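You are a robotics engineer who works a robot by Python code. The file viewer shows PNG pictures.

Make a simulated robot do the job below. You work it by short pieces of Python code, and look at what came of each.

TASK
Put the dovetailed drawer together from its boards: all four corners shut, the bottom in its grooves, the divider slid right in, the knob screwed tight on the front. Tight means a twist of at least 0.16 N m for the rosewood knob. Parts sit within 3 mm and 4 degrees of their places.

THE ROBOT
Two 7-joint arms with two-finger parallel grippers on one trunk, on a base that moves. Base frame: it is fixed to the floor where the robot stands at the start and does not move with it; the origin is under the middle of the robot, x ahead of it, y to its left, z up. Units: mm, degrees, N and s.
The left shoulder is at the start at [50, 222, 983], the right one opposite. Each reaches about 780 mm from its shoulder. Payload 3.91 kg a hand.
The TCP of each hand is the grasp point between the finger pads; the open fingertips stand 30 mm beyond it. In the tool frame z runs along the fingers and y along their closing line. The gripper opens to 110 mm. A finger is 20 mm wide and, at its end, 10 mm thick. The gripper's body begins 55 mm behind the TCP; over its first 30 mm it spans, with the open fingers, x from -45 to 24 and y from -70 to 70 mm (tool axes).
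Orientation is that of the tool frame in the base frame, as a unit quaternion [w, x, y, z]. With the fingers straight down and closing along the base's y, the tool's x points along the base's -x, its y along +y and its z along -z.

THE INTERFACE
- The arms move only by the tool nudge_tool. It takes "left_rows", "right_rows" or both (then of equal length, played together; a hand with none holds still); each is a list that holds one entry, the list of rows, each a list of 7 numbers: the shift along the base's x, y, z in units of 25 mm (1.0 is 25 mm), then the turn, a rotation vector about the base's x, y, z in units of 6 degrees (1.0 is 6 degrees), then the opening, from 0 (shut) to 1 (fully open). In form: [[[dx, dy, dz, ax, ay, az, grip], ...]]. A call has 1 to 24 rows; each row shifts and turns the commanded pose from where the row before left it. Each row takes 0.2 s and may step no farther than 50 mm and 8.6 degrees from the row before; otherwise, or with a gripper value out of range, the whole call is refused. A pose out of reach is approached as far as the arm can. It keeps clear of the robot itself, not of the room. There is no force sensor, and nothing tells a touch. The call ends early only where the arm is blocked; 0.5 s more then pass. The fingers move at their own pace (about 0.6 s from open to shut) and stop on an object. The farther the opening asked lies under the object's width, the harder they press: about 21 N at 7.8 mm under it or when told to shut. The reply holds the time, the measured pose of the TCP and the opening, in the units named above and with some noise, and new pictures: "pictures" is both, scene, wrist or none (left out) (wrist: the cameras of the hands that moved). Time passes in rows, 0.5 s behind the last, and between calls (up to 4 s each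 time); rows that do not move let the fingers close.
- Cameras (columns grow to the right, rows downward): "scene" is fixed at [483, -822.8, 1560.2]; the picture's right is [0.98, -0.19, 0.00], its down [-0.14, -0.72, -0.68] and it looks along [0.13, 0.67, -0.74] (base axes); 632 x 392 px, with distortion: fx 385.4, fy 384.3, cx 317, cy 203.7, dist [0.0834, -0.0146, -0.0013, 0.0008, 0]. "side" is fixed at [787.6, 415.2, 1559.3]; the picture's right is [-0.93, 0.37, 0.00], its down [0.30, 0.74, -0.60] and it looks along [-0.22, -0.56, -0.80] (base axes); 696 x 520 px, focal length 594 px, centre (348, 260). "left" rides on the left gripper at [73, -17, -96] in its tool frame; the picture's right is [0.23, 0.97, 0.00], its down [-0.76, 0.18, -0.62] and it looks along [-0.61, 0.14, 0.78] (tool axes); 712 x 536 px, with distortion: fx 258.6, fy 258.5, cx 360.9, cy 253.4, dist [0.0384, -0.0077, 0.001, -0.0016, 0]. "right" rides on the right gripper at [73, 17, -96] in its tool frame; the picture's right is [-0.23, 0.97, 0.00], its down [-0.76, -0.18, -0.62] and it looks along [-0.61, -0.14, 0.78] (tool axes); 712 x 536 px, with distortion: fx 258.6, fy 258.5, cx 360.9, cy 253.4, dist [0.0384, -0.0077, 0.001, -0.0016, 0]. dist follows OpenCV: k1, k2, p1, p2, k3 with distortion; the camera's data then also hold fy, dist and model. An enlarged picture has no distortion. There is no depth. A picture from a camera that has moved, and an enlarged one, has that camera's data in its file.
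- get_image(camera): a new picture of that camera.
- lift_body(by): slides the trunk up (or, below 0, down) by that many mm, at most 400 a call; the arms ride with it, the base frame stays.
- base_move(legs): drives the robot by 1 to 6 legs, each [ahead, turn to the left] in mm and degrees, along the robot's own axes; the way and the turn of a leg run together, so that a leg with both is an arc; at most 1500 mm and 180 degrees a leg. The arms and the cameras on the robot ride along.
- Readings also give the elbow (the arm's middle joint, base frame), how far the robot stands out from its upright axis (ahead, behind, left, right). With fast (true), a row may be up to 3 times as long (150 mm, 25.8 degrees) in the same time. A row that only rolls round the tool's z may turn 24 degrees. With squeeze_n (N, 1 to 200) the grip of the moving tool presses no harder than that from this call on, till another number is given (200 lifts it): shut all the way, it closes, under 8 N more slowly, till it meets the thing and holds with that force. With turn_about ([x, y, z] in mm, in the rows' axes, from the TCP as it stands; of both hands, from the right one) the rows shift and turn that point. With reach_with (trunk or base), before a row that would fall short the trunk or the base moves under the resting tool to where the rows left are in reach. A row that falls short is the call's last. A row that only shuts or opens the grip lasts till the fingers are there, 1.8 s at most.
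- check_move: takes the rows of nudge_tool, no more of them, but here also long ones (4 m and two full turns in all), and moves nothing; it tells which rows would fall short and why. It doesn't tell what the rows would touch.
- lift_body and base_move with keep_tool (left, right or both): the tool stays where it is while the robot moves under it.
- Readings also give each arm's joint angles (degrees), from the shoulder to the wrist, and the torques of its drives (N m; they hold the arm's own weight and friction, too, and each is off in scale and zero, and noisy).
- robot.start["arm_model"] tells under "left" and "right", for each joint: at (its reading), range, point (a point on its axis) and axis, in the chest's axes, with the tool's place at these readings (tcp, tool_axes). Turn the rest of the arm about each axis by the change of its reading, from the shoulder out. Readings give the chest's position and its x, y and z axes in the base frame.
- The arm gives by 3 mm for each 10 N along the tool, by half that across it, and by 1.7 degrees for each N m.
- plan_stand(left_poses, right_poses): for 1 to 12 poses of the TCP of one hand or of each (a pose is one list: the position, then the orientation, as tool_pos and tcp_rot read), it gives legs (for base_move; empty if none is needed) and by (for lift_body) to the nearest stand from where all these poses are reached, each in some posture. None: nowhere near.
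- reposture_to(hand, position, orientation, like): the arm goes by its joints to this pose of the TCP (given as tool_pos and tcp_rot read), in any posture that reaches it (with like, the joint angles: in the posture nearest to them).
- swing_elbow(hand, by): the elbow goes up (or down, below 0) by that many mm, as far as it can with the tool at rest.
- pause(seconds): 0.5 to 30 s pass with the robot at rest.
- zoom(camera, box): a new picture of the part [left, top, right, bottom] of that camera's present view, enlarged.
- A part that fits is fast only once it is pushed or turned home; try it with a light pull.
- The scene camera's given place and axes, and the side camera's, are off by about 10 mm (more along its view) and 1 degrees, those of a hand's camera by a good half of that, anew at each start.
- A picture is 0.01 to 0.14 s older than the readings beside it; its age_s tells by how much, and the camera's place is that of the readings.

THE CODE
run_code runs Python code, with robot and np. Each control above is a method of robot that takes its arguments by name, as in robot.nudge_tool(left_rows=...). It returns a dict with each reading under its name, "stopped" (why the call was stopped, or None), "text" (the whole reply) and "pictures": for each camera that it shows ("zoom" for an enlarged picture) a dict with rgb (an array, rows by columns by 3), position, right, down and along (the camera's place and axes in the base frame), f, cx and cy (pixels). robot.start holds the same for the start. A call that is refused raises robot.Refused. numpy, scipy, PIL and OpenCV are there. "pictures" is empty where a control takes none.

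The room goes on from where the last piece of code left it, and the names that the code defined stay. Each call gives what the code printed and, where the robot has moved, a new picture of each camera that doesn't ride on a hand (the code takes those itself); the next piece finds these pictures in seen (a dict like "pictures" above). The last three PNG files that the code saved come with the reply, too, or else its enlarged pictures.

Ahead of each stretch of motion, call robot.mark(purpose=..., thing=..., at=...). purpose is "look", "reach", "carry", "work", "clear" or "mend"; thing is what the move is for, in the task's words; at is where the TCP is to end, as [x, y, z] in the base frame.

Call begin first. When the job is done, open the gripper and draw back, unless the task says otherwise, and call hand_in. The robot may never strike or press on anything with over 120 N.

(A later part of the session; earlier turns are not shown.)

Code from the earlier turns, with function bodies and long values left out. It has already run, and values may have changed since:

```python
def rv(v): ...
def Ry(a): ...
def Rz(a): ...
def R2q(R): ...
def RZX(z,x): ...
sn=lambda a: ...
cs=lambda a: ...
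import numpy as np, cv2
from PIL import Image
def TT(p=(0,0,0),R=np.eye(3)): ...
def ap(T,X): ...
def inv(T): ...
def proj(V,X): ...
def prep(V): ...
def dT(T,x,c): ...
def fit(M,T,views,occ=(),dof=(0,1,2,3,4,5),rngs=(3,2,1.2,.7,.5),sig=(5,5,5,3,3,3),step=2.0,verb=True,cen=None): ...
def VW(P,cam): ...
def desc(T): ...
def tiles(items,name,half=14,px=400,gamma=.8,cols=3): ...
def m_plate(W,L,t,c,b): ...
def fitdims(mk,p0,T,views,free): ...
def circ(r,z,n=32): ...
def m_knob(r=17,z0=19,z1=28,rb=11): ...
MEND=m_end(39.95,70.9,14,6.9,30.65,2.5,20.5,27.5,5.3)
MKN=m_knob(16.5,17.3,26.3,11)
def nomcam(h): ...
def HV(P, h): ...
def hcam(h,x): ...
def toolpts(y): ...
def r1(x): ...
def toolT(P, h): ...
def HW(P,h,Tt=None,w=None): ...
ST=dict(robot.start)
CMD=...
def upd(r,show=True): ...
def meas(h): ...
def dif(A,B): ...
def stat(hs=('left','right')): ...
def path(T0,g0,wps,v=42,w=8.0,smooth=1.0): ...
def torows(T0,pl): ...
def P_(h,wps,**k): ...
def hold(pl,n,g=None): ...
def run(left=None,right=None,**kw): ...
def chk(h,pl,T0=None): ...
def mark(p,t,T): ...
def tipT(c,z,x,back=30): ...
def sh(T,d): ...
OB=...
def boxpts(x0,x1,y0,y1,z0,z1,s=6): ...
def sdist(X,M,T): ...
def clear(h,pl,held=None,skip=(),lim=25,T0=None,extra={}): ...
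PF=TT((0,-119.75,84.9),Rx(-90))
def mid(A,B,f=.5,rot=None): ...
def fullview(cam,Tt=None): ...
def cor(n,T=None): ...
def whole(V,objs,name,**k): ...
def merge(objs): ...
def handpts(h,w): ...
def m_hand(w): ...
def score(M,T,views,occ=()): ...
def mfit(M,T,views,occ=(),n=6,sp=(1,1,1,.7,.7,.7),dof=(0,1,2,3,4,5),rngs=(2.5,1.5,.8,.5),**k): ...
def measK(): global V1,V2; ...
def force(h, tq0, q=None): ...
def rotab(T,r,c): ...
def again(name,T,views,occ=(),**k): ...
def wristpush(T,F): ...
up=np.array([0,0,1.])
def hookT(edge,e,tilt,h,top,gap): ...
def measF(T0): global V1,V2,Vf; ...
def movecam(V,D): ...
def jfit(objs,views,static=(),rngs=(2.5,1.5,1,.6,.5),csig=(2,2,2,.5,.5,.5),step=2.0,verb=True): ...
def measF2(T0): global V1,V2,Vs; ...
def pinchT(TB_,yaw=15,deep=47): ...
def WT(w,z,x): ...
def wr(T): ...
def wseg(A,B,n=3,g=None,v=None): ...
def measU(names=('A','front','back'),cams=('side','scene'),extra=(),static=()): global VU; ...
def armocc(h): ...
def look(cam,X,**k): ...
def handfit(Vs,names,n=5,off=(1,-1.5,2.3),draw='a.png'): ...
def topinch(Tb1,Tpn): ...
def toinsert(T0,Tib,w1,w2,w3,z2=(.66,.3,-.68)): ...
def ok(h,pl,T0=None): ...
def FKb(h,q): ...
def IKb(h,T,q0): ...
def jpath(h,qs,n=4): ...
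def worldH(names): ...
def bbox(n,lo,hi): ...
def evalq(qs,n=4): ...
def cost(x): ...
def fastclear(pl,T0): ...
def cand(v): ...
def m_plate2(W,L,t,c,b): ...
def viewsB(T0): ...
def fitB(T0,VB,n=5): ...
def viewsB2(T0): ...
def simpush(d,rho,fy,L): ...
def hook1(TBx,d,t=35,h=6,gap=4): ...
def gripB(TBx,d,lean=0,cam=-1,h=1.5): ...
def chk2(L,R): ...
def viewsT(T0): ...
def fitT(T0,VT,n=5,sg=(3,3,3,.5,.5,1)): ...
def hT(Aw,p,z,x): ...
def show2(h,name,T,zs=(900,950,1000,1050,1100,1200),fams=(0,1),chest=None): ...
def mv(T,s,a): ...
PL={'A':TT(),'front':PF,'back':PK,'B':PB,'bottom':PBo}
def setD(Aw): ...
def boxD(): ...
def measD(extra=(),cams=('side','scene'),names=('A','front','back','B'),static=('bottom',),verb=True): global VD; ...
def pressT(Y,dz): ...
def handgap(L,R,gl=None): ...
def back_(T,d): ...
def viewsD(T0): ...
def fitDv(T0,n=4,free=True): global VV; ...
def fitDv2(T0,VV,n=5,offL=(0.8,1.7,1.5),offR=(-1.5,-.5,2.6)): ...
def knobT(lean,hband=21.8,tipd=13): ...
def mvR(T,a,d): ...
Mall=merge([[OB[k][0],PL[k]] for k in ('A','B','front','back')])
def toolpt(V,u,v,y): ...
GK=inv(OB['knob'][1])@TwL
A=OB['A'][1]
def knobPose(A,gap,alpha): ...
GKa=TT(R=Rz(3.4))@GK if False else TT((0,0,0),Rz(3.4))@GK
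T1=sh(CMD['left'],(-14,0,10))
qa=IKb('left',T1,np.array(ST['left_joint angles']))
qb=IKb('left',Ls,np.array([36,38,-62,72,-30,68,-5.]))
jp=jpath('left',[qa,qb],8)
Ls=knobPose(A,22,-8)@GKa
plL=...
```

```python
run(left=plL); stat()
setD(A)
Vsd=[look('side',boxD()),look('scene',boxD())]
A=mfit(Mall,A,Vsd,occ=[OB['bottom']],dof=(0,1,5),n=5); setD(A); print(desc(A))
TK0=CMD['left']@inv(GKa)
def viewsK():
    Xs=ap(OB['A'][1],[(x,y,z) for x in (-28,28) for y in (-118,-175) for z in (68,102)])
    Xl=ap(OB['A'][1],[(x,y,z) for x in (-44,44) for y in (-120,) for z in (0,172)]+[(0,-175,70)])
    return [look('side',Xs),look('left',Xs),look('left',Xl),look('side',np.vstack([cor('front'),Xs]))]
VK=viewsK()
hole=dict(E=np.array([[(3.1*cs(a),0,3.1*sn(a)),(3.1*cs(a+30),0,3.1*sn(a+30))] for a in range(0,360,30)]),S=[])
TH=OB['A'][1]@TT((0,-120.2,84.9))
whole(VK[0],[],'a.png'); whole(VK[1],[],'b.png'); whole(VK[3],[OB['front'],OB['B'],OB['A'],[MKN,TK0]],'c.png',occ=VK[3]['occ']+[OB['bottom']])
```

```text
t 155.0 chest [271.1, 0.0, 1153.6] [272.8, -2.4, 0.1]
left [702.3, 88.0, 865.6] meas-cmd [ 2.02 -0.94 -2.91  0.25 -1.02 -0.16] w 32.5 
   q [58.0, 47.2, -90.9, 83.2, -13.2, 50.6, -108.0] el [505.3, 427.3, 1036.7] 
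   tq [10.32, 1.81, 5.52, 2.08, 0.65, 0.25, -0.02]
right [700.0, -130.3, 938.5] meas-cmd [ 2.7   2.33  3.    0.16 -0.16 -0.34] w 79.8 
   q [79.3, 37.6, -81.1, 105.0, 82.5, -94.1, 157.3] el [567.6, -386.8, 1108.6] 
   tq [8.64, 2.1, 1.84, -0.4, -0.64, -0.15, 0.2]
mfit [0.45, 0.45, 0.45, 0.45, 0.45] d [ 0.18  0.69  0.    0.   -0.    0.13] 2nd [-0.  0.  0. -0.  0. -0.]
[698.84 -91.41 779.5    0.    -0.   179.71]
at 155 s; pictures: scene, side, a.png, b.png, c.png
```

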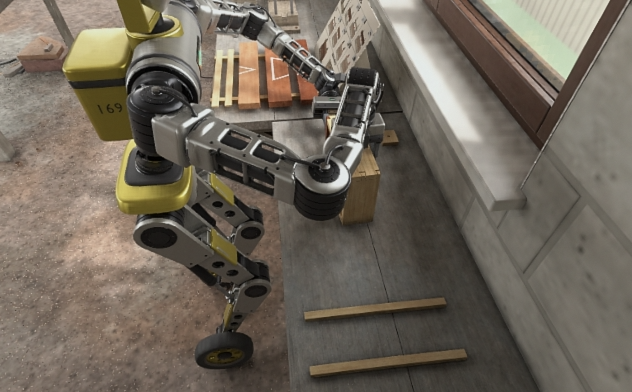

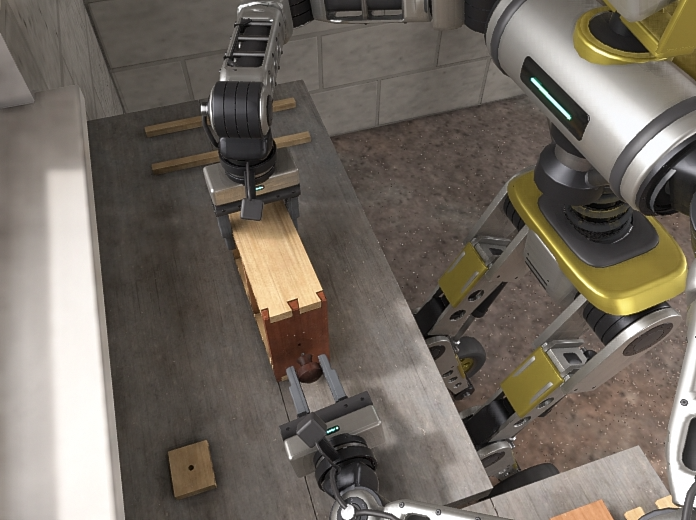

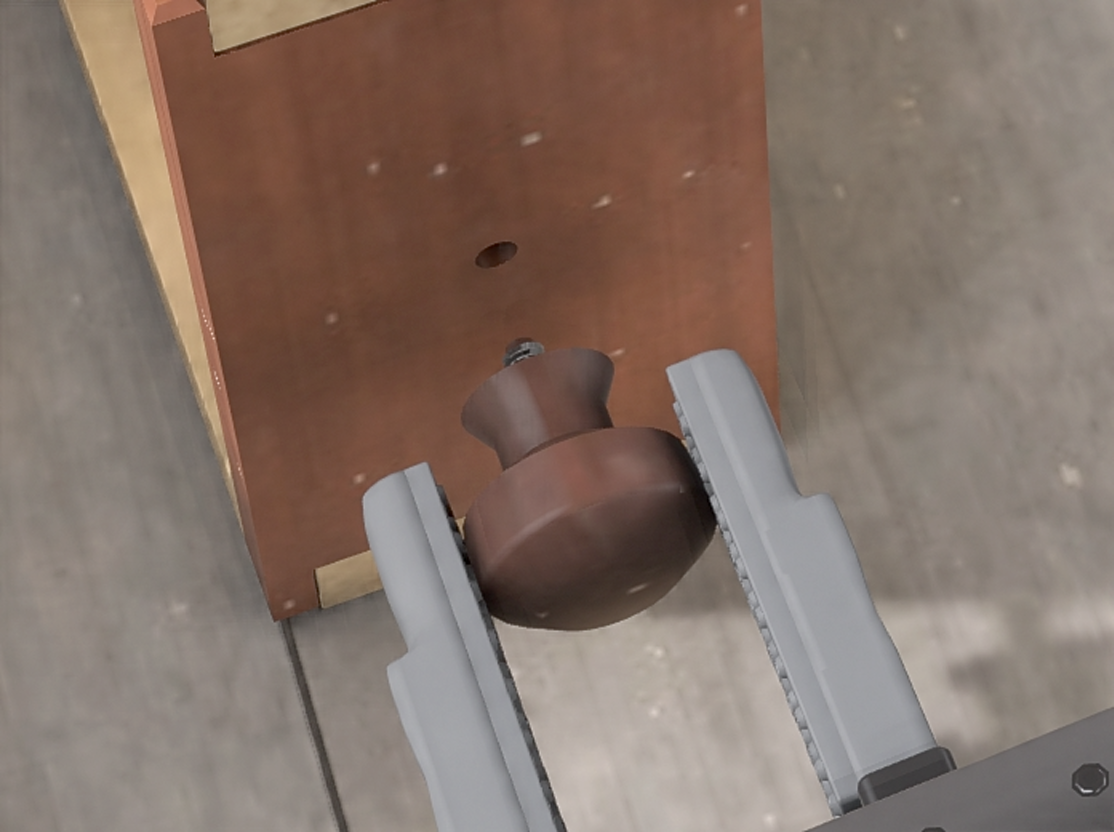

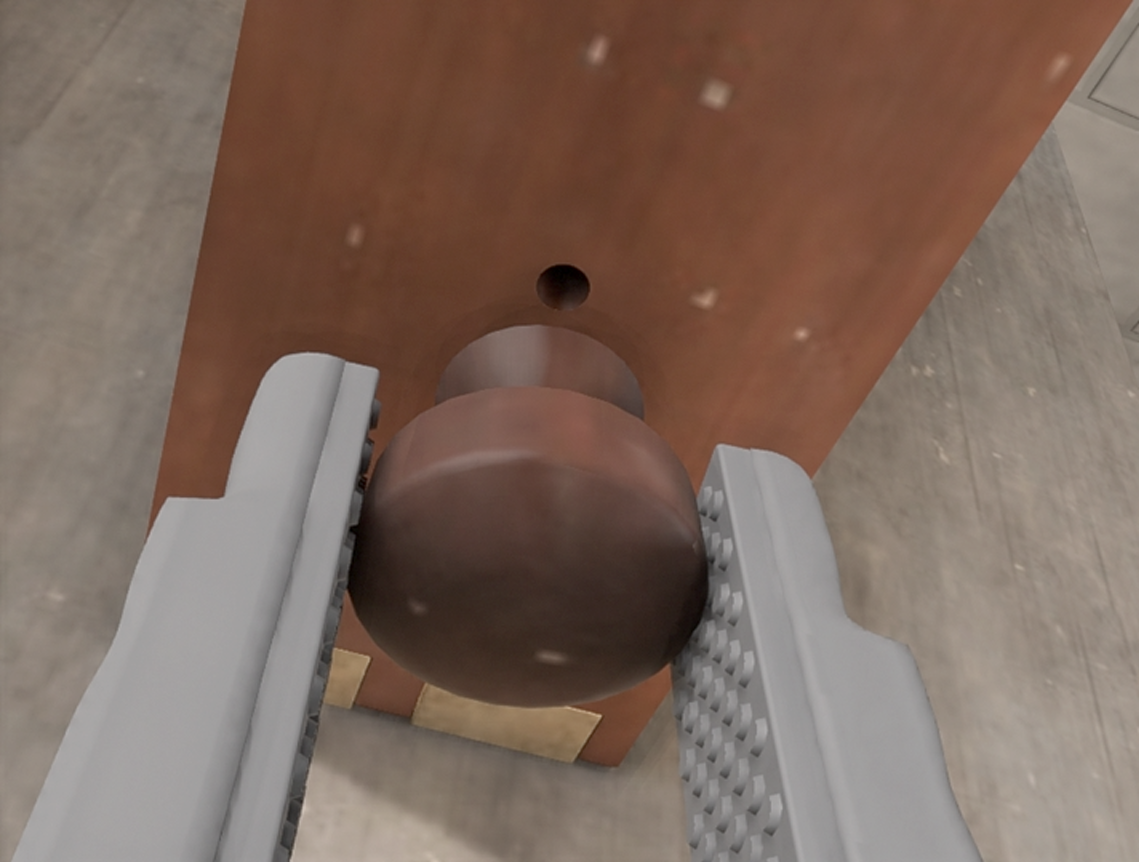

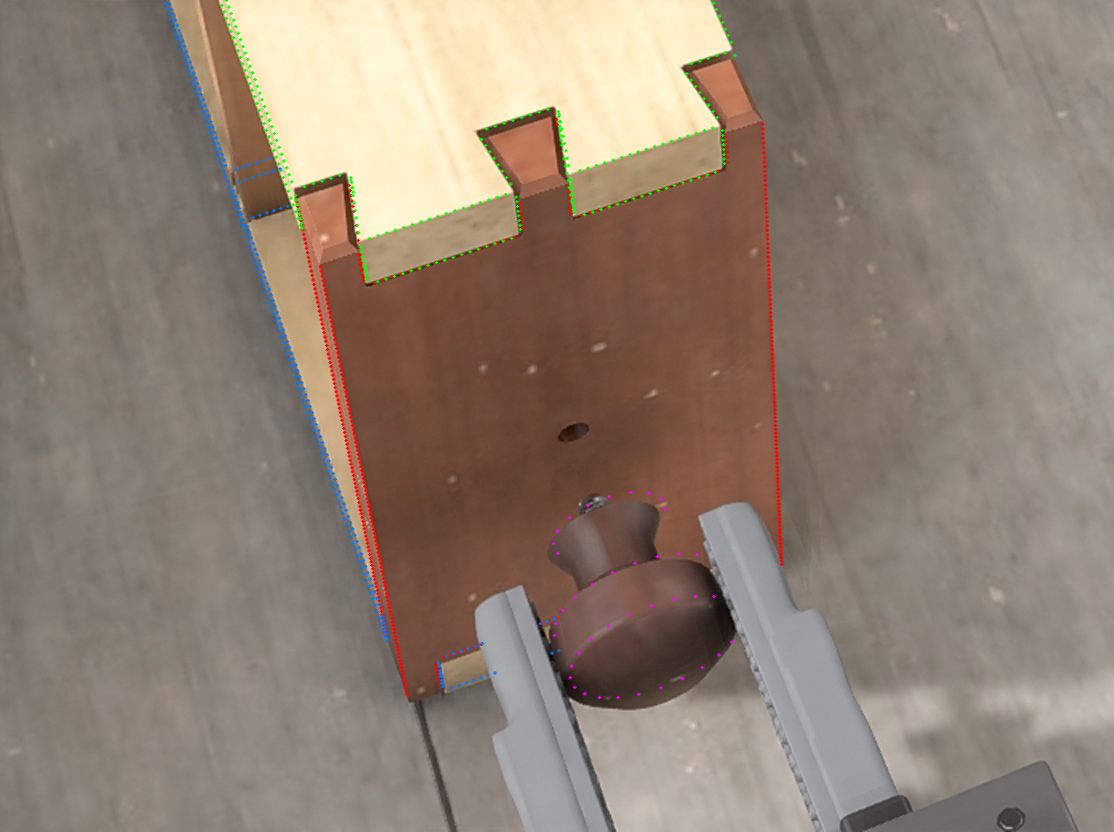

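```python
MF2=dict(E=np.vstack([np.array(MEND['E']),np.array([[(3.1*cs(a),3.1*sn(a),0),(3.1*cs(a+20),3.1*sn(a+20),0)] for a in range(0,360,20)])]),S=MEND['S'])
OB['front'][0]=MF2; OB['front'][1]=A@sh(PF,(0,-.3,0))
Tk_l=VK[1]['Tt']@inv(GKa)
Tk_l2=mfit(MKN,Tk_l,[VK[1]],sig=(1,1,1,2,2,2),sp=(.3,.3,.3,1,1,1),rngs=(1.2,.8,.5),n=4,cen=ap(Tk_l,(0,0,22))); print('knob in hand change',dif(Tk_l2,Tk_l))
Mfr=merge([OB[k] for k in ('front','A','B')])
out=[]; rng=np.random.default_rng(3); Tt=VK[1]['Tt']
Vl=[dict(V,occ=V['occ']+[[MKN,Tk_l]]) for V in VK[1:3]]
for i in range(8):
    D=fit(Mfr,TT(np.array([0,0,-1.5])+rng.normal(size=3)*1.3*(i>0)),Vl,cen=Tt[:3,3],rngs=(2.5,1.5,1,.6),sig=(2,2,2,.5,.5,.5),verb=False); out.append((score(Mfr,D,Vl),inv(D)))
out.sort(key=lambda a:-a[0]); print([(round(float(s),2),dif(D@Tt,Tt).tolist()) for s,D in out[:3]])
DL=out[0][1]
def fitK(VK,DL,TKi):
    W=[VK[0],movecam(VK[1],DL),movecam(VK[2],DL),VK[3]]
    Ts,Vs,sc=jfit([[MKN,TKi,(1,1,1,1,1,1)],[MF2,OB['front'][1],(.5,.5,.3,.3,.3,.3)],[OB['A'][0],OB['A'][1],None],[OB['B'][0],OB['B'][1],None]],W,static=[OB['bottom']],rngs=(1.2,.8,.5,.4),csig=(.7,.7,.7,.3,.3,.3),step=1.0)
    Fi=inv(Ts[1]); K=Fi@Ts[0]
    print('knob base in front frame',K[:3,3].round(2),'axis',K[:3,2].round(3),'tip',ap(K,(0,0,-8)).round(2),'band',ap(K,(0,0,21.8)).round(2))
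    return Ts,Vs
Ts,Vs=fitK(VK,DL,DL@Tk_l)
stud=dict(E=np.array([[(r*cs(a),r*sn(a),z),(r*cs(a+30),r*sn(a+30),z)] for a in range(0,360,30) for r,z in ((2,-8),(3,-6))]),S=[])
objs=[[MKN,Ts[0]],[MF2,Ts[1]]]
tiles([(Vs[0],ap(Ts[0],(0,0,3)),objs),(Vs[1],ap(Ts[0],(0,0,8)),objs)],'a.png',half=30,px=700,cols=2)
V=Vs[0]; u=proj(V,ap(Ts[0],(0,0,-6))).astype(int); im=cv2.resize(np.ascontiguousarray((255*(V['rgb'][u[1]-35:u[1]+35,u[0]-35:u[0]+35]/255.)**.7).astype(np.uint8)),None,fx=10,fy=10,interpolation=cv2.INTER_CUBIC)
for z in range(0,-12,-1):
    p=(proj(V,ap(Ts[0],(0,0,z)))-u+35.5)*10-.5; cv2.circle(im,(int(p[0]),int(p[1])),2,(255,0,0) if z%5 else (0,255,0),-1)
Image.fromarray(im).save('b.png')
```

```text
mfit [0.72, 0.72, 0.72, 0.71] d [-0.6   0.23  0.36 -0.01  1.29 -0.01] 2nd [ 0.01 -0.04 -0.05  0.22 -1.25  0.02]
knob in hand change [-0.6   0.23  0.36 -0.01  1.29 -0.01]
[(0.86, [-1.27, 0.74, 0.61, -0.6, 0.18, -0.2]), (0.86, [-1.26, 0.74, 0.61, -0.6, 0.18, -0.21]), (0.86, [-1.26, 0.74, 0.61, -0.6, 0.18, -0.21])]
jfit score 2496 med 0.046 [('side', 0, 65), ('side', 1, 470), ('left', 0, 116), ('left', 1, 333), ('left', 2, 118), ('left', 0, 122), ('left', 1, 601), ('left', 2, 118), ('left', 3, 349), ('side', 0, 69), ('side', 1, 584)]
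   d [-0.76  0.44  0.56  0.57  0.1   0.34] sd [0.12 0.18 0.24 0.39 1.6  0.38]
   d [0.02 0.11 0.02 0.09 0.05 0.2 ] sd [0.03 0.13 0.06 0.09 0.03 0.15]
   d [-0.23  0.11  0.03  0.02  0.04  0.22] sd [0.17 0.11 0.08 0.06 0.03 0.15]
knob base in front frame [ -1.66   1.42 -21.91] axis [-0.01 -0.   -1.  ] tip [ -1.6    1.42 -13.91] band [ -1.8    1.42 -43.71]
at 155 s; pictures: a.png, b.png
```

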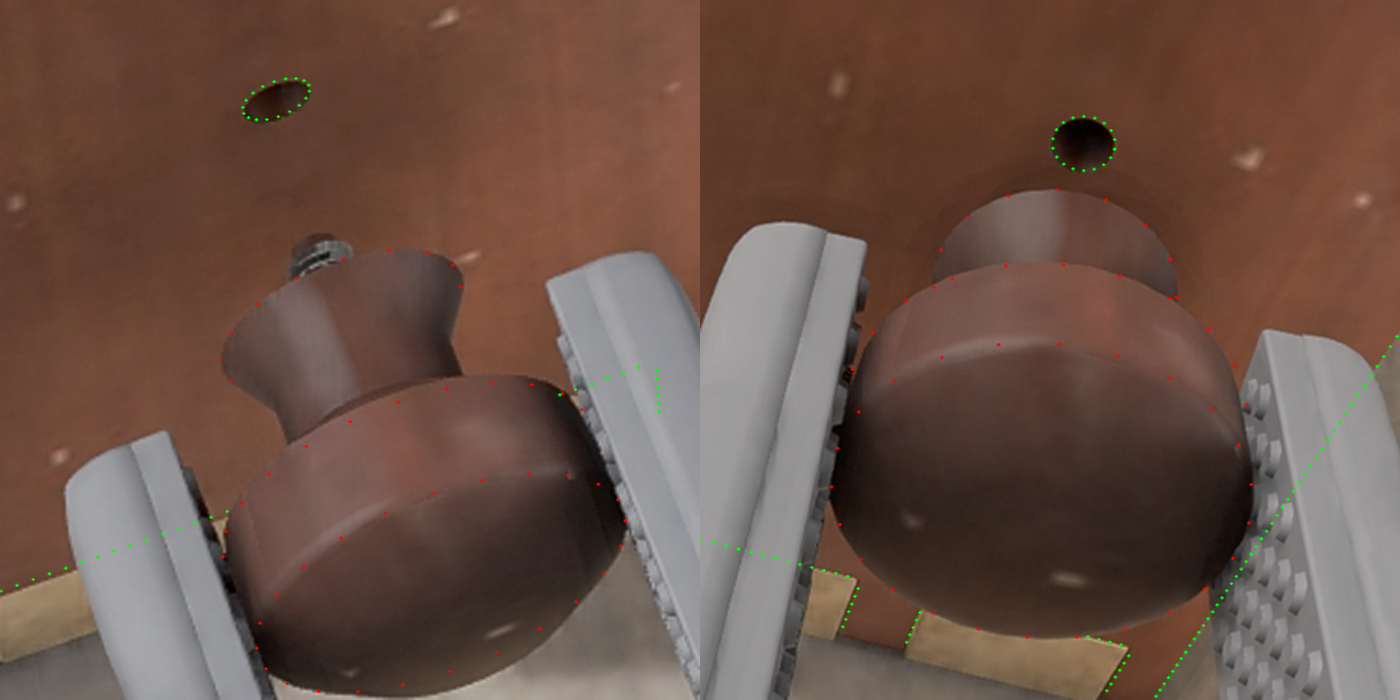

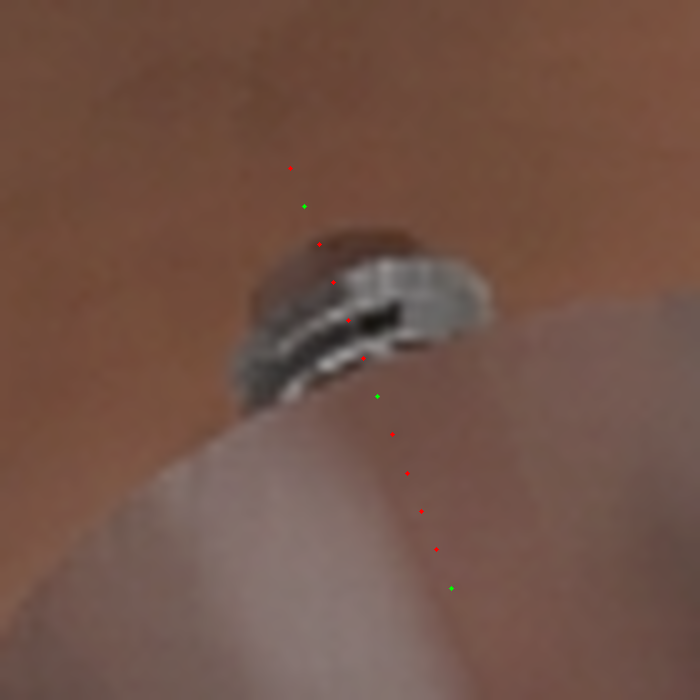

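```python
OB['front'][1]=Ts[1]; F=Ts[1]; nF=-F[:3,2]; Hc=F[:3,3].copy()
def corrK(TKm,gap):
    """command that brings the knob (measured at TKm) onto the hole's axis, its base gap mm from the face"""
    ax=TKm[:3,2]; r=np.degrees(np.cross(ax,nF)); c=ap(TKm,(0,0,-8))
    T=rotab(CMD['left'],r,c); return sh(T,Hc+nF*(gap-8)-c)
L1=corrK(Ts[0],10.5); print(dif(L1,CMD['left']))
pl=P_('left',[(L1,28,5,1)],smooth=.6); print(len(pl),ok('left',pl))
TKp=L1@inv(CMD['left'])@Ts[0]
run(left=pl); stat(('left',)); tqL=np.array(ST['left_joint torques'])
VK=viewsK()
def relocL(VK,DL0,TKi):
    Tt=VK[1]['Tt']; Vl=[dict(V,occ=V['occ']+[[MKN,inv(DL0)@TKi]]) for V in VK[1:3]]; out=[]; rng=np.random.default_rng(3)
    Mfr=merge([OB[k] for k in ('front','A','B')])
    for i in range(5):
        D=fit(Mfr,sh(inv(DL0),rng.normal(size=3)*.9*(i>0)),Vl,cen=Tt[:3,3],rngs=(2,1.3,.8,.5),sig=(2,2,2,.5,.5,.5),verb=False); out.append((score(Mfr,D,Vl),inv(D)))
    out.sort(key=lambda a:-a[0]); print('reloc',[(round(float(s),2),dif(D@Tt,Tt).tolist()) for s,D in out[:1]]); return out[0][1]
DL=relocL(VK,DL,TKp)
Ts,Vs=fitK(VK,DL,DL@VK[1]['Tt']@inv(GKa))
objs=[[MKN,Ts[0]],[MF2,Ts[1]]]
tiles([(Vs[0],ap(Ts[0],(0,0,3)),objs),(Vs[1],ap(Ts[0],(0,0,8)),objs)],'a.png',half=26,px=700,cols=2)
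```

```text
[ -1.93 -11.41   1.4   -0.    -0.     0.38]
4 ok
t 156.0 chest [271.2, -0.1, 1153.6] [272.8, -2.4, 0.1]
left [700.1, 78.7, 867.3] meas-cmd [ 1.75  1.17 -2.62  0.12 -0.55  0.03] w 32.5 
   q [57.8, 46.7, -90.8, 84.6, -13.3, 48.4, -107.2] el [507.1, 427.4, 1037.4] 
   tq [11.03, 1.03, 5.28, 2.27, 0.54, 0.24, -0.02]
reloc [(0.84, [-0.16, 2.14, 1.37, -0.46, 0.37, 0.02])]
jfit score 2613 med 0.051 [('side', 0, 66), ('side', 1, 478), ('left', 0, 116), ('left', 1, 365), ('left', 2, 121), ('left', 0, 119), ('left', 1, 647), ('left', 2, 121), ('left', 3, 397), ('side', 0, 71), ('side', 1, 617)]
   d [-0.71  0.53  0.86  0.49  0.04  0.5 ] sd [0.11 0.19 0.23 0.4  1.59 0.34]
   d [-0.04 -0.37 -0.02  0.14 -0.03 -0.09] sd [0.03 0.1  0.06 0.06 0.03 0.15]
   d [-0.29 -0.15  0.06  0.06 -0.01  0.27] sd [0.17 0.1  0.06 0.04 0.03 0.17]
knob base in front frame [ -0.02   0.33 -12.35] axis [ 0.01  0.   -1.  ] tip [-0.1   0.31 -4.35] band [  0.21   0.4  -34.15]
at 156 s; pictures: scene, side, a.png
```

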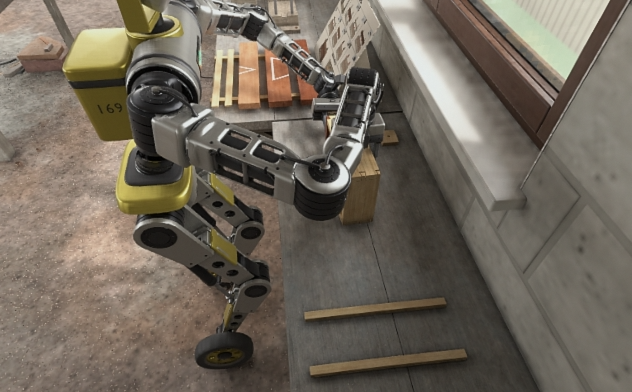

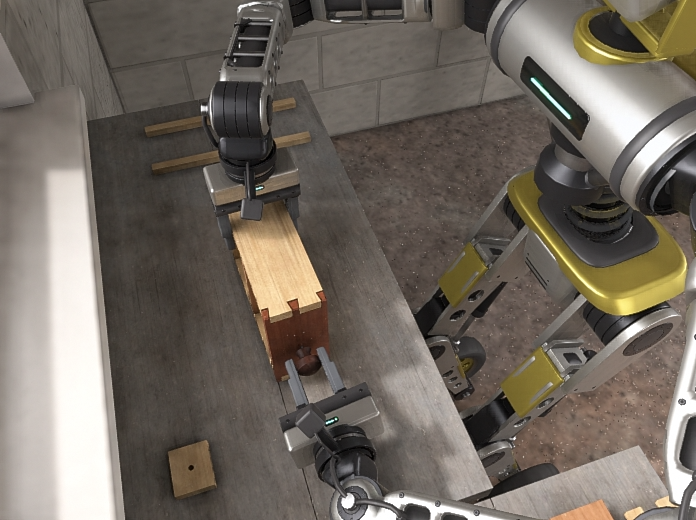

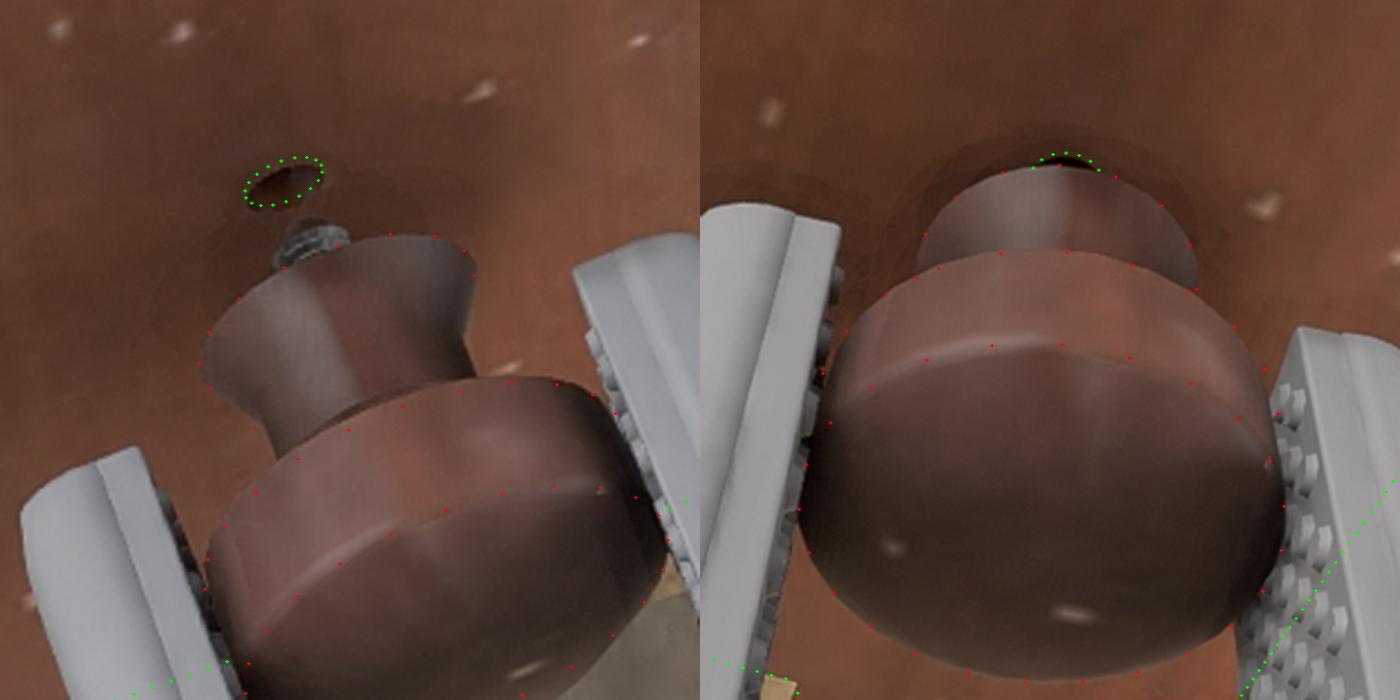

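```python
TKm=Ts[0]; print((inv(F)@TKm)[:3,3].round(2))
L2=sh(CMD['left'],(Hc+nF*4.3-TKm[:3,3])); print(dif(L2,CMD['left']))
pl=P_('left',[(L2,28,2.5,1)],smooth=.5); print(len(pl),ok('left',pl))
mark('work','knob',L2)
run(left=pl); stat(); print(force('left',tqL))
VK=viewsK()
DL=relocL(VK,DL,TKm)
Ts,Vs=fitK(VK,DL,DL@VK[1]['Tt']@inv(GKa)); print((inv(F)@Ts[0])[:3,3].round(2))
objs=[[MKN,Ts[0]],[MF2,Ts[1]]]
tiles([(Vs[0],ap(Ts[0],(0,0,3)),objs),(Vs[1],ap(Ts[0],(0,0,8)),objs)],'a.png',half=26,px=700,cols=2)
```

```text
[ -0.01   0.31 -11.98]
[-0.02 -7.68  0.29  0.    0.    0.  ]
4 ok
t 156.9 chest [271.0, 0.3, 1153.7] [272.8, -2.4, 0.1]
left [702.0, 73.3, 867.8] meas-cmd [ 3.67  3.45 -2.41  0.17 -0.59 -0.15] w 32.5 
   q [57.8, 46.0, -90.8, 84.7, -13.5, 47.6, -106.9] el [508.9, 423.2, 1034.1] 
   tq [10.13, -1.01, 5.03, 3.16, 0.41, -0.01, 0.0]
right [700.0, -130.3, 938.5] meas-cmd [ 2.7   2.33  3.    0.32 -0.16 -0.34] w 79.8 
   q [79.3, 37.7, -81.1, 105.0, 82.5, -94.1, 157.2] el [567.6, -386.8, 1108.6] 
   tq [8.45, 1.93, 2.14, -0.33, -0.47, 0.03, 0.18]
[-0.54 -5.03 -1.57  0.14 -0.04  0.23]
reloc [(0.8, [-0.48, 0.19, 0.86, -0.48, 0.36, 0.16])]
jfit score 2695 med 0.065 [('side', 0, 66), ('side', 1, 466), ('left', 0, 116), ('left', 1, 357), ('left', 2, 163), ('left', 0, 121), ('left', 1, 642), ('left', 2, 163), ('left', 3, 407), ('side', 0, 67), ('side', 1, 605)]
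   d [-0.68  0.53  0.91  0.56  0.02  0.43] sd [0.11 0.2  0.24 0.42 1.6  0.34]
   d [-0.13 -0.45  0.03 -0.01 -0.07 -0.18] sd [0.03 0.07 0.06 0.05 0.03 0.13]
   d [-0.21 -0.31 -0.   -0.02 -0.08  0.08] sd [0.15 0.09 0.06 0.04 0.04 0.17]
knob base in front frame [-0.19 -0.34 -7.07] axis [ 0.01 -0.   -1.  ] tip [-0.28 -0.33  0.93] band [  0.06  -0.38 -28.87]
[-0.1  -0.37 -6.62]
at 157 s; pictures: scene, side, a.png
```

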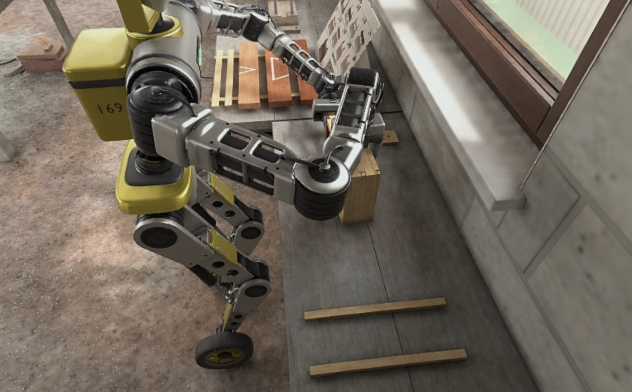

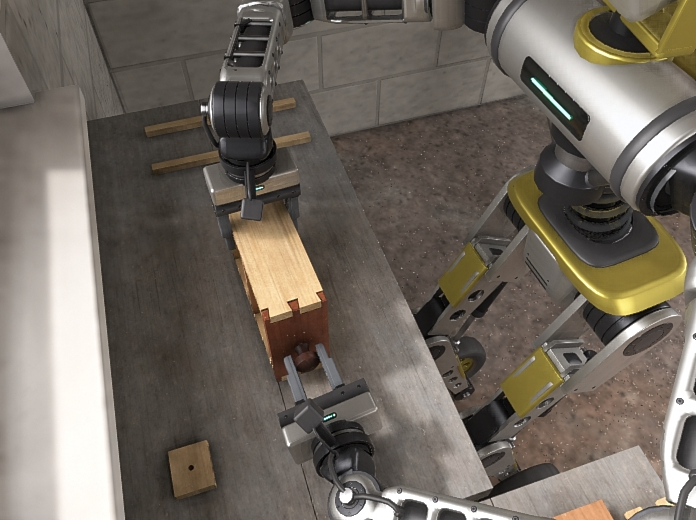

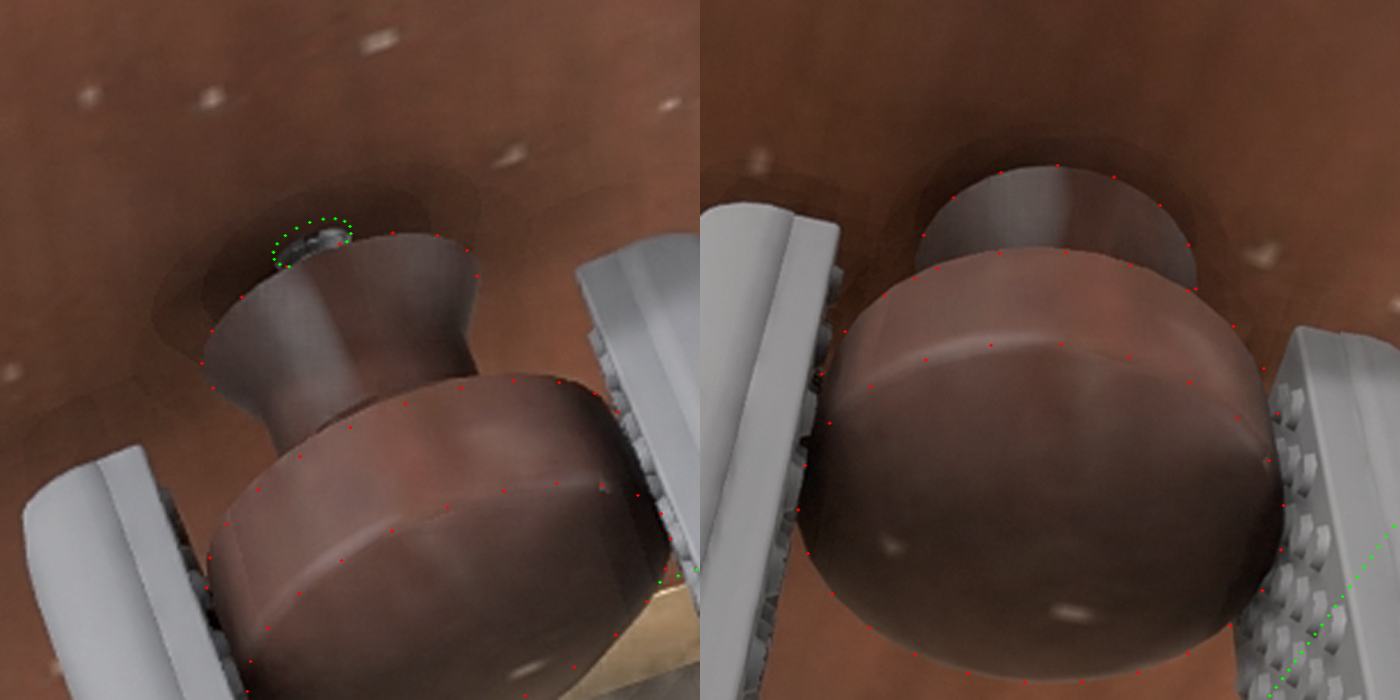

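```python
Tw=DL@VK[1]['Tt']; zc_=Tw[:3,2]+meas('left')[:3,2]; zc_/=np.linalg.norm(zc_)
r=np.cross(zc_,-nF); r=r/np.linalg.norm(r)*np.degrees(np.arcsin(np.linalg.norm(r))); print(r.round(2))
band_t=ap(inv(Tw),ap(Ts[0],(0,0,21.8))); print('band in tool',band_t.round(2))
cb=ap(CMD['left'],band_t)
L3=sh(rotab(CMD['left'],r,cb),-nF*.7)
pl=[(sh(rotab(CMD['left'],r*f,cb),-nF*.7),28) for f in (.08,.25,.45,.65,.85,1)]
print(ok('left',pl))
run(left=pl); stat(('left',)); print(force('left',tqL))
VK=viewsK()
TKi=Ts[0]
DL=relocL(VK,DL,TKi)
W=[VK[0],movecam(VK[1],DL)]
Tn=mfit(MKN,TKi,W,sig=(2,2,2,5,5,5),sp=(.7,.7,.7,3,3,3),rngs=(2,1.2,.8,.5),n=8,cen=ap(TKi,(0,0,10)))
K=inv(F)@Tn; print('base',K[:3,3].round(2),'axis',K[:3,2].round(3),'tip',ap(K,(0,0,-8)).round(2),'band',ap(K,(0,0,21.8)).round(2))
print('hand in front frame',(inv(F)@DL@VK[1]['Tt']).round(3)[:3])
objs=[[MKN,Tn],[MF2,F]]
tiles([(W[0],ap(Tn,(0,0,3)),objs),(W[1],ap(Tn,(0,0,8)),objs)],'a.png',half=26,px=700,cols=2)
```

```text
[-10.79   0.01   1.72]
band in tool [ 0.02  0.51 16.95]
ok
t 158.4 chest [271.1, 0.2, 1153.7] [272.8, -2.4, 0.1]
left [700.7, 71.9, 866.9] meas-cmd [ 2.88  2.44 -0.14  0.28 -0.76  0.06] w 32.5 
   q [49.1, 43.5, -83.6, 79.4, -6.4, 54.3, -115.8] el [494.9, 412.5, 1003.5] 
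   tq [8.69, -0.33, 4.04, 3.2, 0.31, 0.36, -0.08]
[-3.88 -2.76 -2.83 -0.42 -0.07  0.51]
reloc [(0.83, [-1.59, 0.98, 1.14, -0.86, 0.31, 0.06])]
mfit [0.67, 0.66, 0.63, 0.63, 0.63, 0.62, 0.61, 0.61] d [-0.15 -1.63 -2.43  3.24  2.08 -0.92] 2nd [-0.02  0.    0.01 -0.05 -2.15 -0.23]
base [ 0.04  2.06 -4.99] axis [-0.01 -0.06 -1.  ] tip [0.12 2.52 3.  ] band [ -0.15   0.79 -26.75]
hand in front frame [[ -0.12   0.99  -0.    -0.76]
 [ -0.99  -0.12  -0.01  -0.71]
 [ -0.01  -0.     1.   -44.88]]
at 158 s; pictures: scene, side, a.png
```

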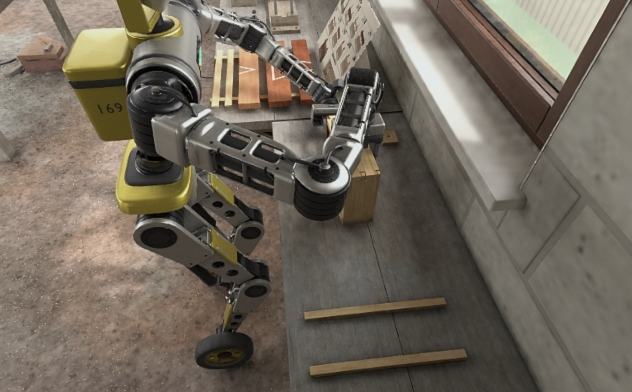

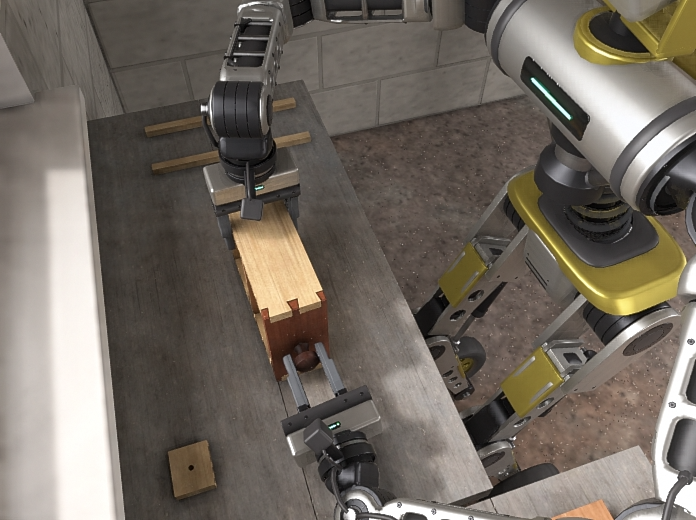

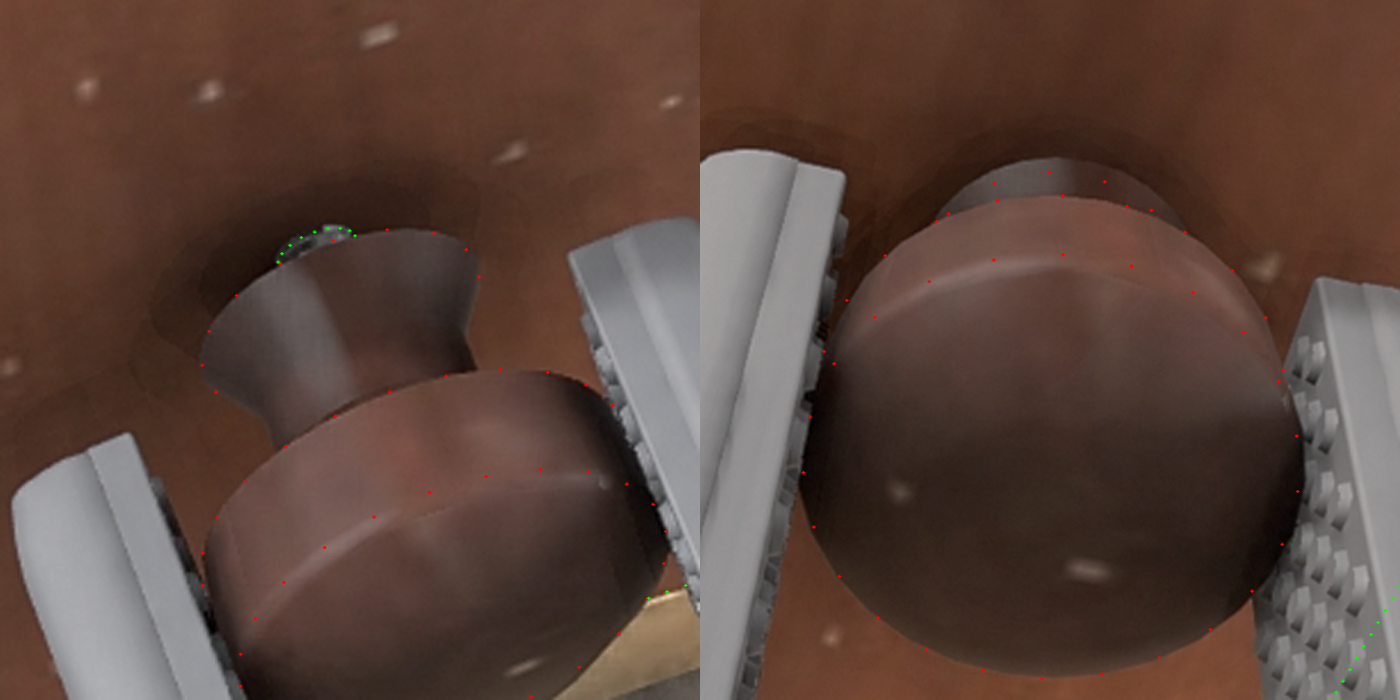

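```python
def knobfit(VK,DL,gap0,draw=True):
    W=[VK[0],movecam(VK[1],DL)]; out=[]; rng=np.random.default_rng(0)
    T00=TT(Hc+nF*gap0,RZX(nF,up))
    for i in range(8):
        T0_=dT(T00,np.r_[rng.normal(size=3)*.5*(i>0),rng.normal(size=3)*1.5*(i>0)],Hc)
        T=fit(MKN,T0_,W,sig=(1,1.5,1,3,3,3),rngs=(1,.7,.5,.4),step=1.0,cen=Hc,verb=False); out.append((score(MKN,T,W),T))
    out.sort(key=lambda a:-a[0]); Tn=out[0][1]; K=inv(F)@Tn
    print([round(float(s),2) for s,_ in out],'base',K[:3,3].round(2),'axis',K[:3,2].round(3),'at face',(K[:3,3]-K[:3,2]*K[2,3]/K[2,2]).round(2),'band',ap(K,(0,0,21.8)).round(2))
    if draw:
        objs=[[MKN,Tn],[MF2,F]]; tiles([(W[0],ap(Tn,(0,0,3)),objs),(W[1],ap(Tn,(0,0,8)),objs)],'a.png',half=26,px=700,cols=2)
    return Tn
Tn=knobfit(VK,DL,6.5)
print(ap(inv(DL@VK[1]['Tt']),ap(Tn,(0,0,21.8))).round(2))
```

```text
[0.62, 0.62, 0.61, 0.6, 0.6, 0.58, 0.46, 0.34] base [-0.15  0.35 -5.52] axis [ 0.    0.01 -1.  ] at face [-0.15  0.3   0.  ] band [ -0.15   0.56 -27.32]
[-1.47  0.44 17.54]
at 158 s; pictures: a.png
```

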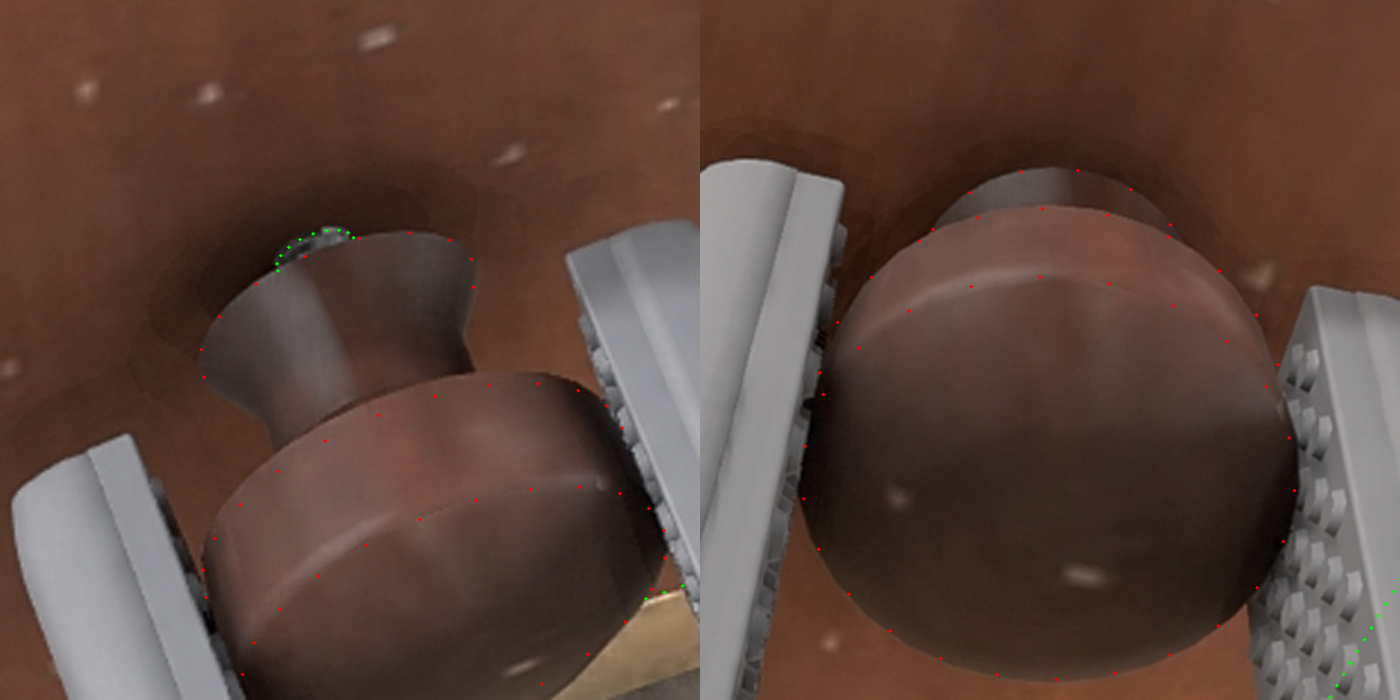

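```python
def rollrows(T,a0,a1,g,adv0=0,adv1=0,mx=22):
    n=int(np.ceil(abs(a1-a0)/mx))+1
    s=np.linspace(0,1,n+1)[1:]; wv=np.ones(n); wv[0]=wv[-1]=.55; s=np.cumsum(wv)/wv.sum()
    return [(T@TT((0,0,adv0+(adv1-adv0)*f),Rz(a0+(a1-a0)*f)),g) for f in s]
TS=CMD['left']@TT((0,0,1.0))       # screw reference pose (roll 0 here = camera at -8 deg)
pl=[(TS,28)]+rollrows(TS,0,-100,28)+rollrows(TS,-100,50,28)
print(len(pl),[round(float(np.linalg.norm(dif(b[0],a[0])[3:])),1) for a,b in zip(pl,pl[1:])]); print(ok('left',pl)); clear('left',pl,lim=20,skip=('knob',))
run(left=pl); stat(); print(force('left',tqL))
VK=viewsK(); DL=relocL(VK,DL,Tn); Tn=knobfit(VK,DL,5.5)
```

```text
15 [10.8, 19.6, 19.6, 19.6, 19.6, 10.8, 11.6, 21.1, 21.1, 21.1, 21.1, 21.1, 21.1, 11.6]
ok
clear left 15 [(('fing', 'front'), (9.7, 14)), (('wrist', 'bench2'), (11.5, 6)), (('wrist', 'easel'), (18.8, 13)), (('fing', 'bottom'), (18.9, 12))]
t 161.7 chest [271.2, -0.1, 1153.1] [272.8, -2.5, 0.1]
left [701.4, 69.1, 865.2] meas-cmd [ 3.58  0.64 -1.83  0.42 -1.08  0.44] w 32.4 
   q [41.8, 42.0, -72.5, 79.4, -16.6, 54.6, -159.9] el [482.6, 408.6, 985.3] 
   tq [10.19, 1.62, 5.75, 4.57, 0.89, 0.71, -0.08]
right [699.9, -130.5, 938.4] meas-cmd [ 2.6   2.13  2.9   0.24 -0.08 -0.09] w 79.8 
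   q [79.1, 37.7, -81.3, 105.1, 82.2, -93.9, 157.1] el [565.4, -388.5, 1106.6] 
   tq [8.95, 1.93, 1.86, -0.75, -0.62, -0.16, 0.3]
[-11.05   1.6    6.78   0.62  -0.1    1.89]
reloc [(0.9, [-2.41, -1.3, 0.41, -0.7, 0.43, 0.65])]
[0.63, 0.6, 0.6, 0.56, 0.53, 0.53, 0.52, 0.17] base [-0.03  0.03 -4.47] axis [ 0.03  0.01 -1.  ] at face [-0.17  0.01  0.  ] band [  0.7    0.15 -26.26]
at 162 s; pictures: scene, side, a.png
```

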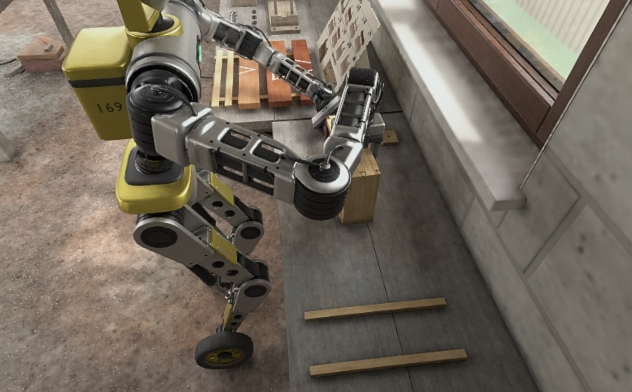

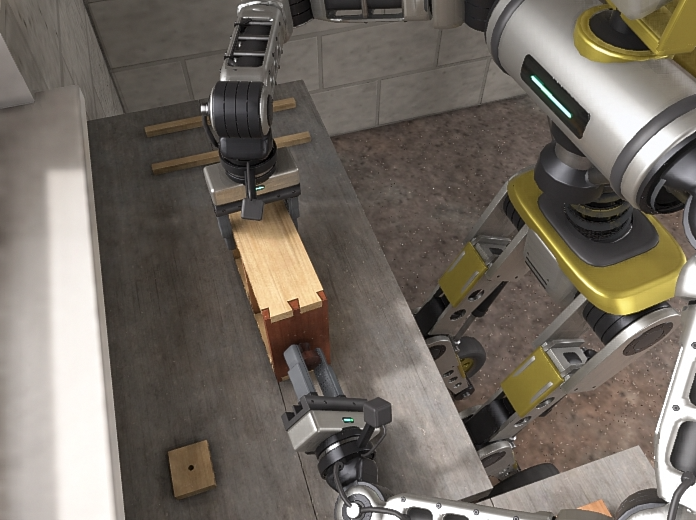

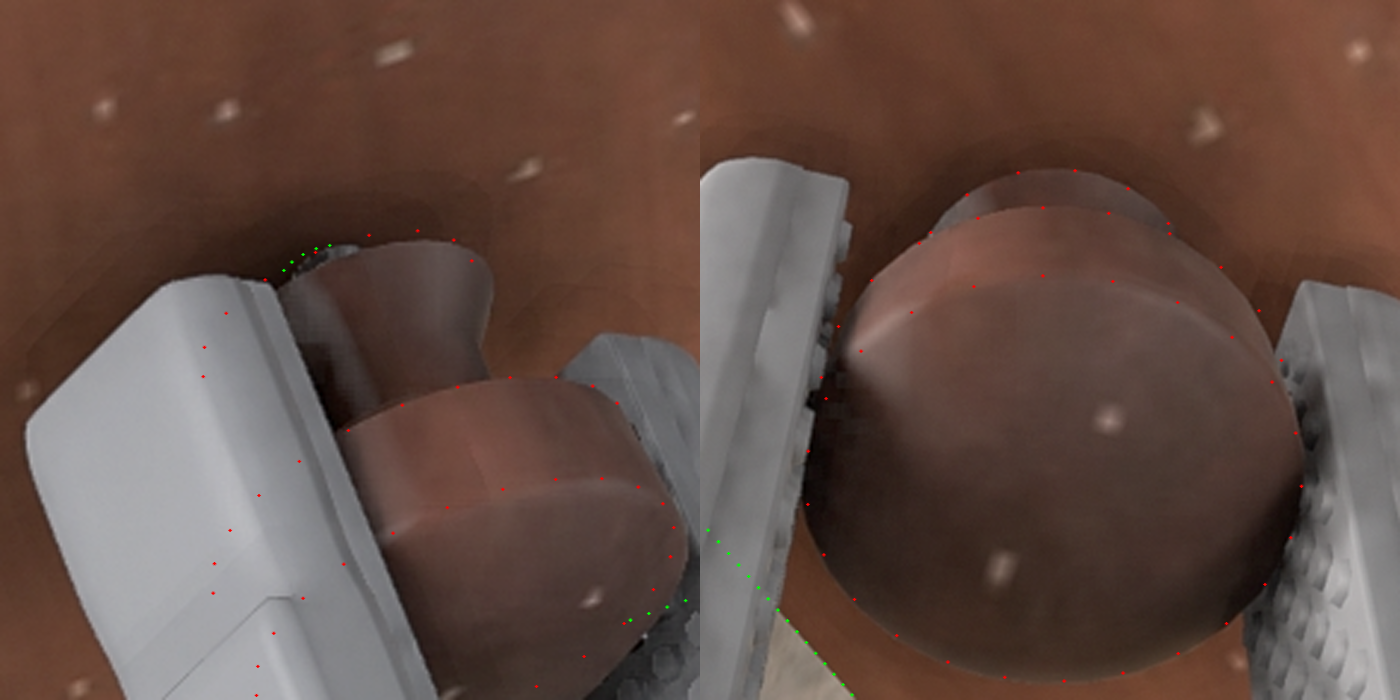

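```python
def refitA():
    global A,F,Hc,nF
    Vsd=[look('side',boxD()),look('scene',boxD()),look('side',cor('front'))]
    Vsd[2]['occ']=Vsd[2]['occ']+[[MKN,TT(Hc+nF*4,RZX(nF,up))]]
    Mf=merge([[MF2,sh(PF,(0,-.3,0))]]+[[OB[k][0],PL[k]] for k in ('A','B','back')])
    A1=mfit(Mf,OB['A'][1],Vsd,occ=[OB['bottom']],dof=(0,1,5),n=3,rngs=(1.5,1,.6,.5)); setD(A1); A=A1
    OB['front'][1]=F=A@sh(PF,(0,-.3,0)); Hc=F[:3,3].copy(); nF=-F[:3,2]; print('A',desc(A),'hole',Hc.round(2))
print('old hole',Hc.round(2))
refitA()
VK=viewsK(); DL=relocL(VK,DL,Tn); Tn=knobfit(VK,DL,5)
Tw=DL@VK[1]['Tt']; print('hand in front',(inv(F)@Tw).round(3)[:3]); print('band in tool',ap(inv(Tw),ap(Tn,(0,0,21.8))).round(2))
whole(VK[3],[],'b.png')
```

```text
old hole [699.44  28.75 864.43]
mfit [0.53, 0.53, 0.53] d [-0.34 -0.19  0.   -0.    0.    0.22] 2nd [ 0.  0.  0. -0. -0.  0.]
A [698.5  -91.6  779.5    0.    -0.   179.93] hole [698.65  28.45 864.4 ]
reloc [(0.85, [-3.35, -1.72, 0.37, -0.76, 0.42, 0.87])]
[0.58, 0.58, 0.57, 0.57, 0.57, 0.55, 0.46, 0.29] base [ 0.43 -0.32 -4.98] axis [ 0.02  0.01 -1.  ] at face [ 0.32 -0.34  0.  ] band [  0.87  -0.2  -26.78]
hand in front [[  0.68   0.73  -0.02   0.47]
 [ -0.73   0.68  -0.     0.06]
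 [  0.01   0.02   1.   -39.93]]
band in tool [ 0.61  0.32 13.14]
at 162 s; pictures: a.png, b.png
```

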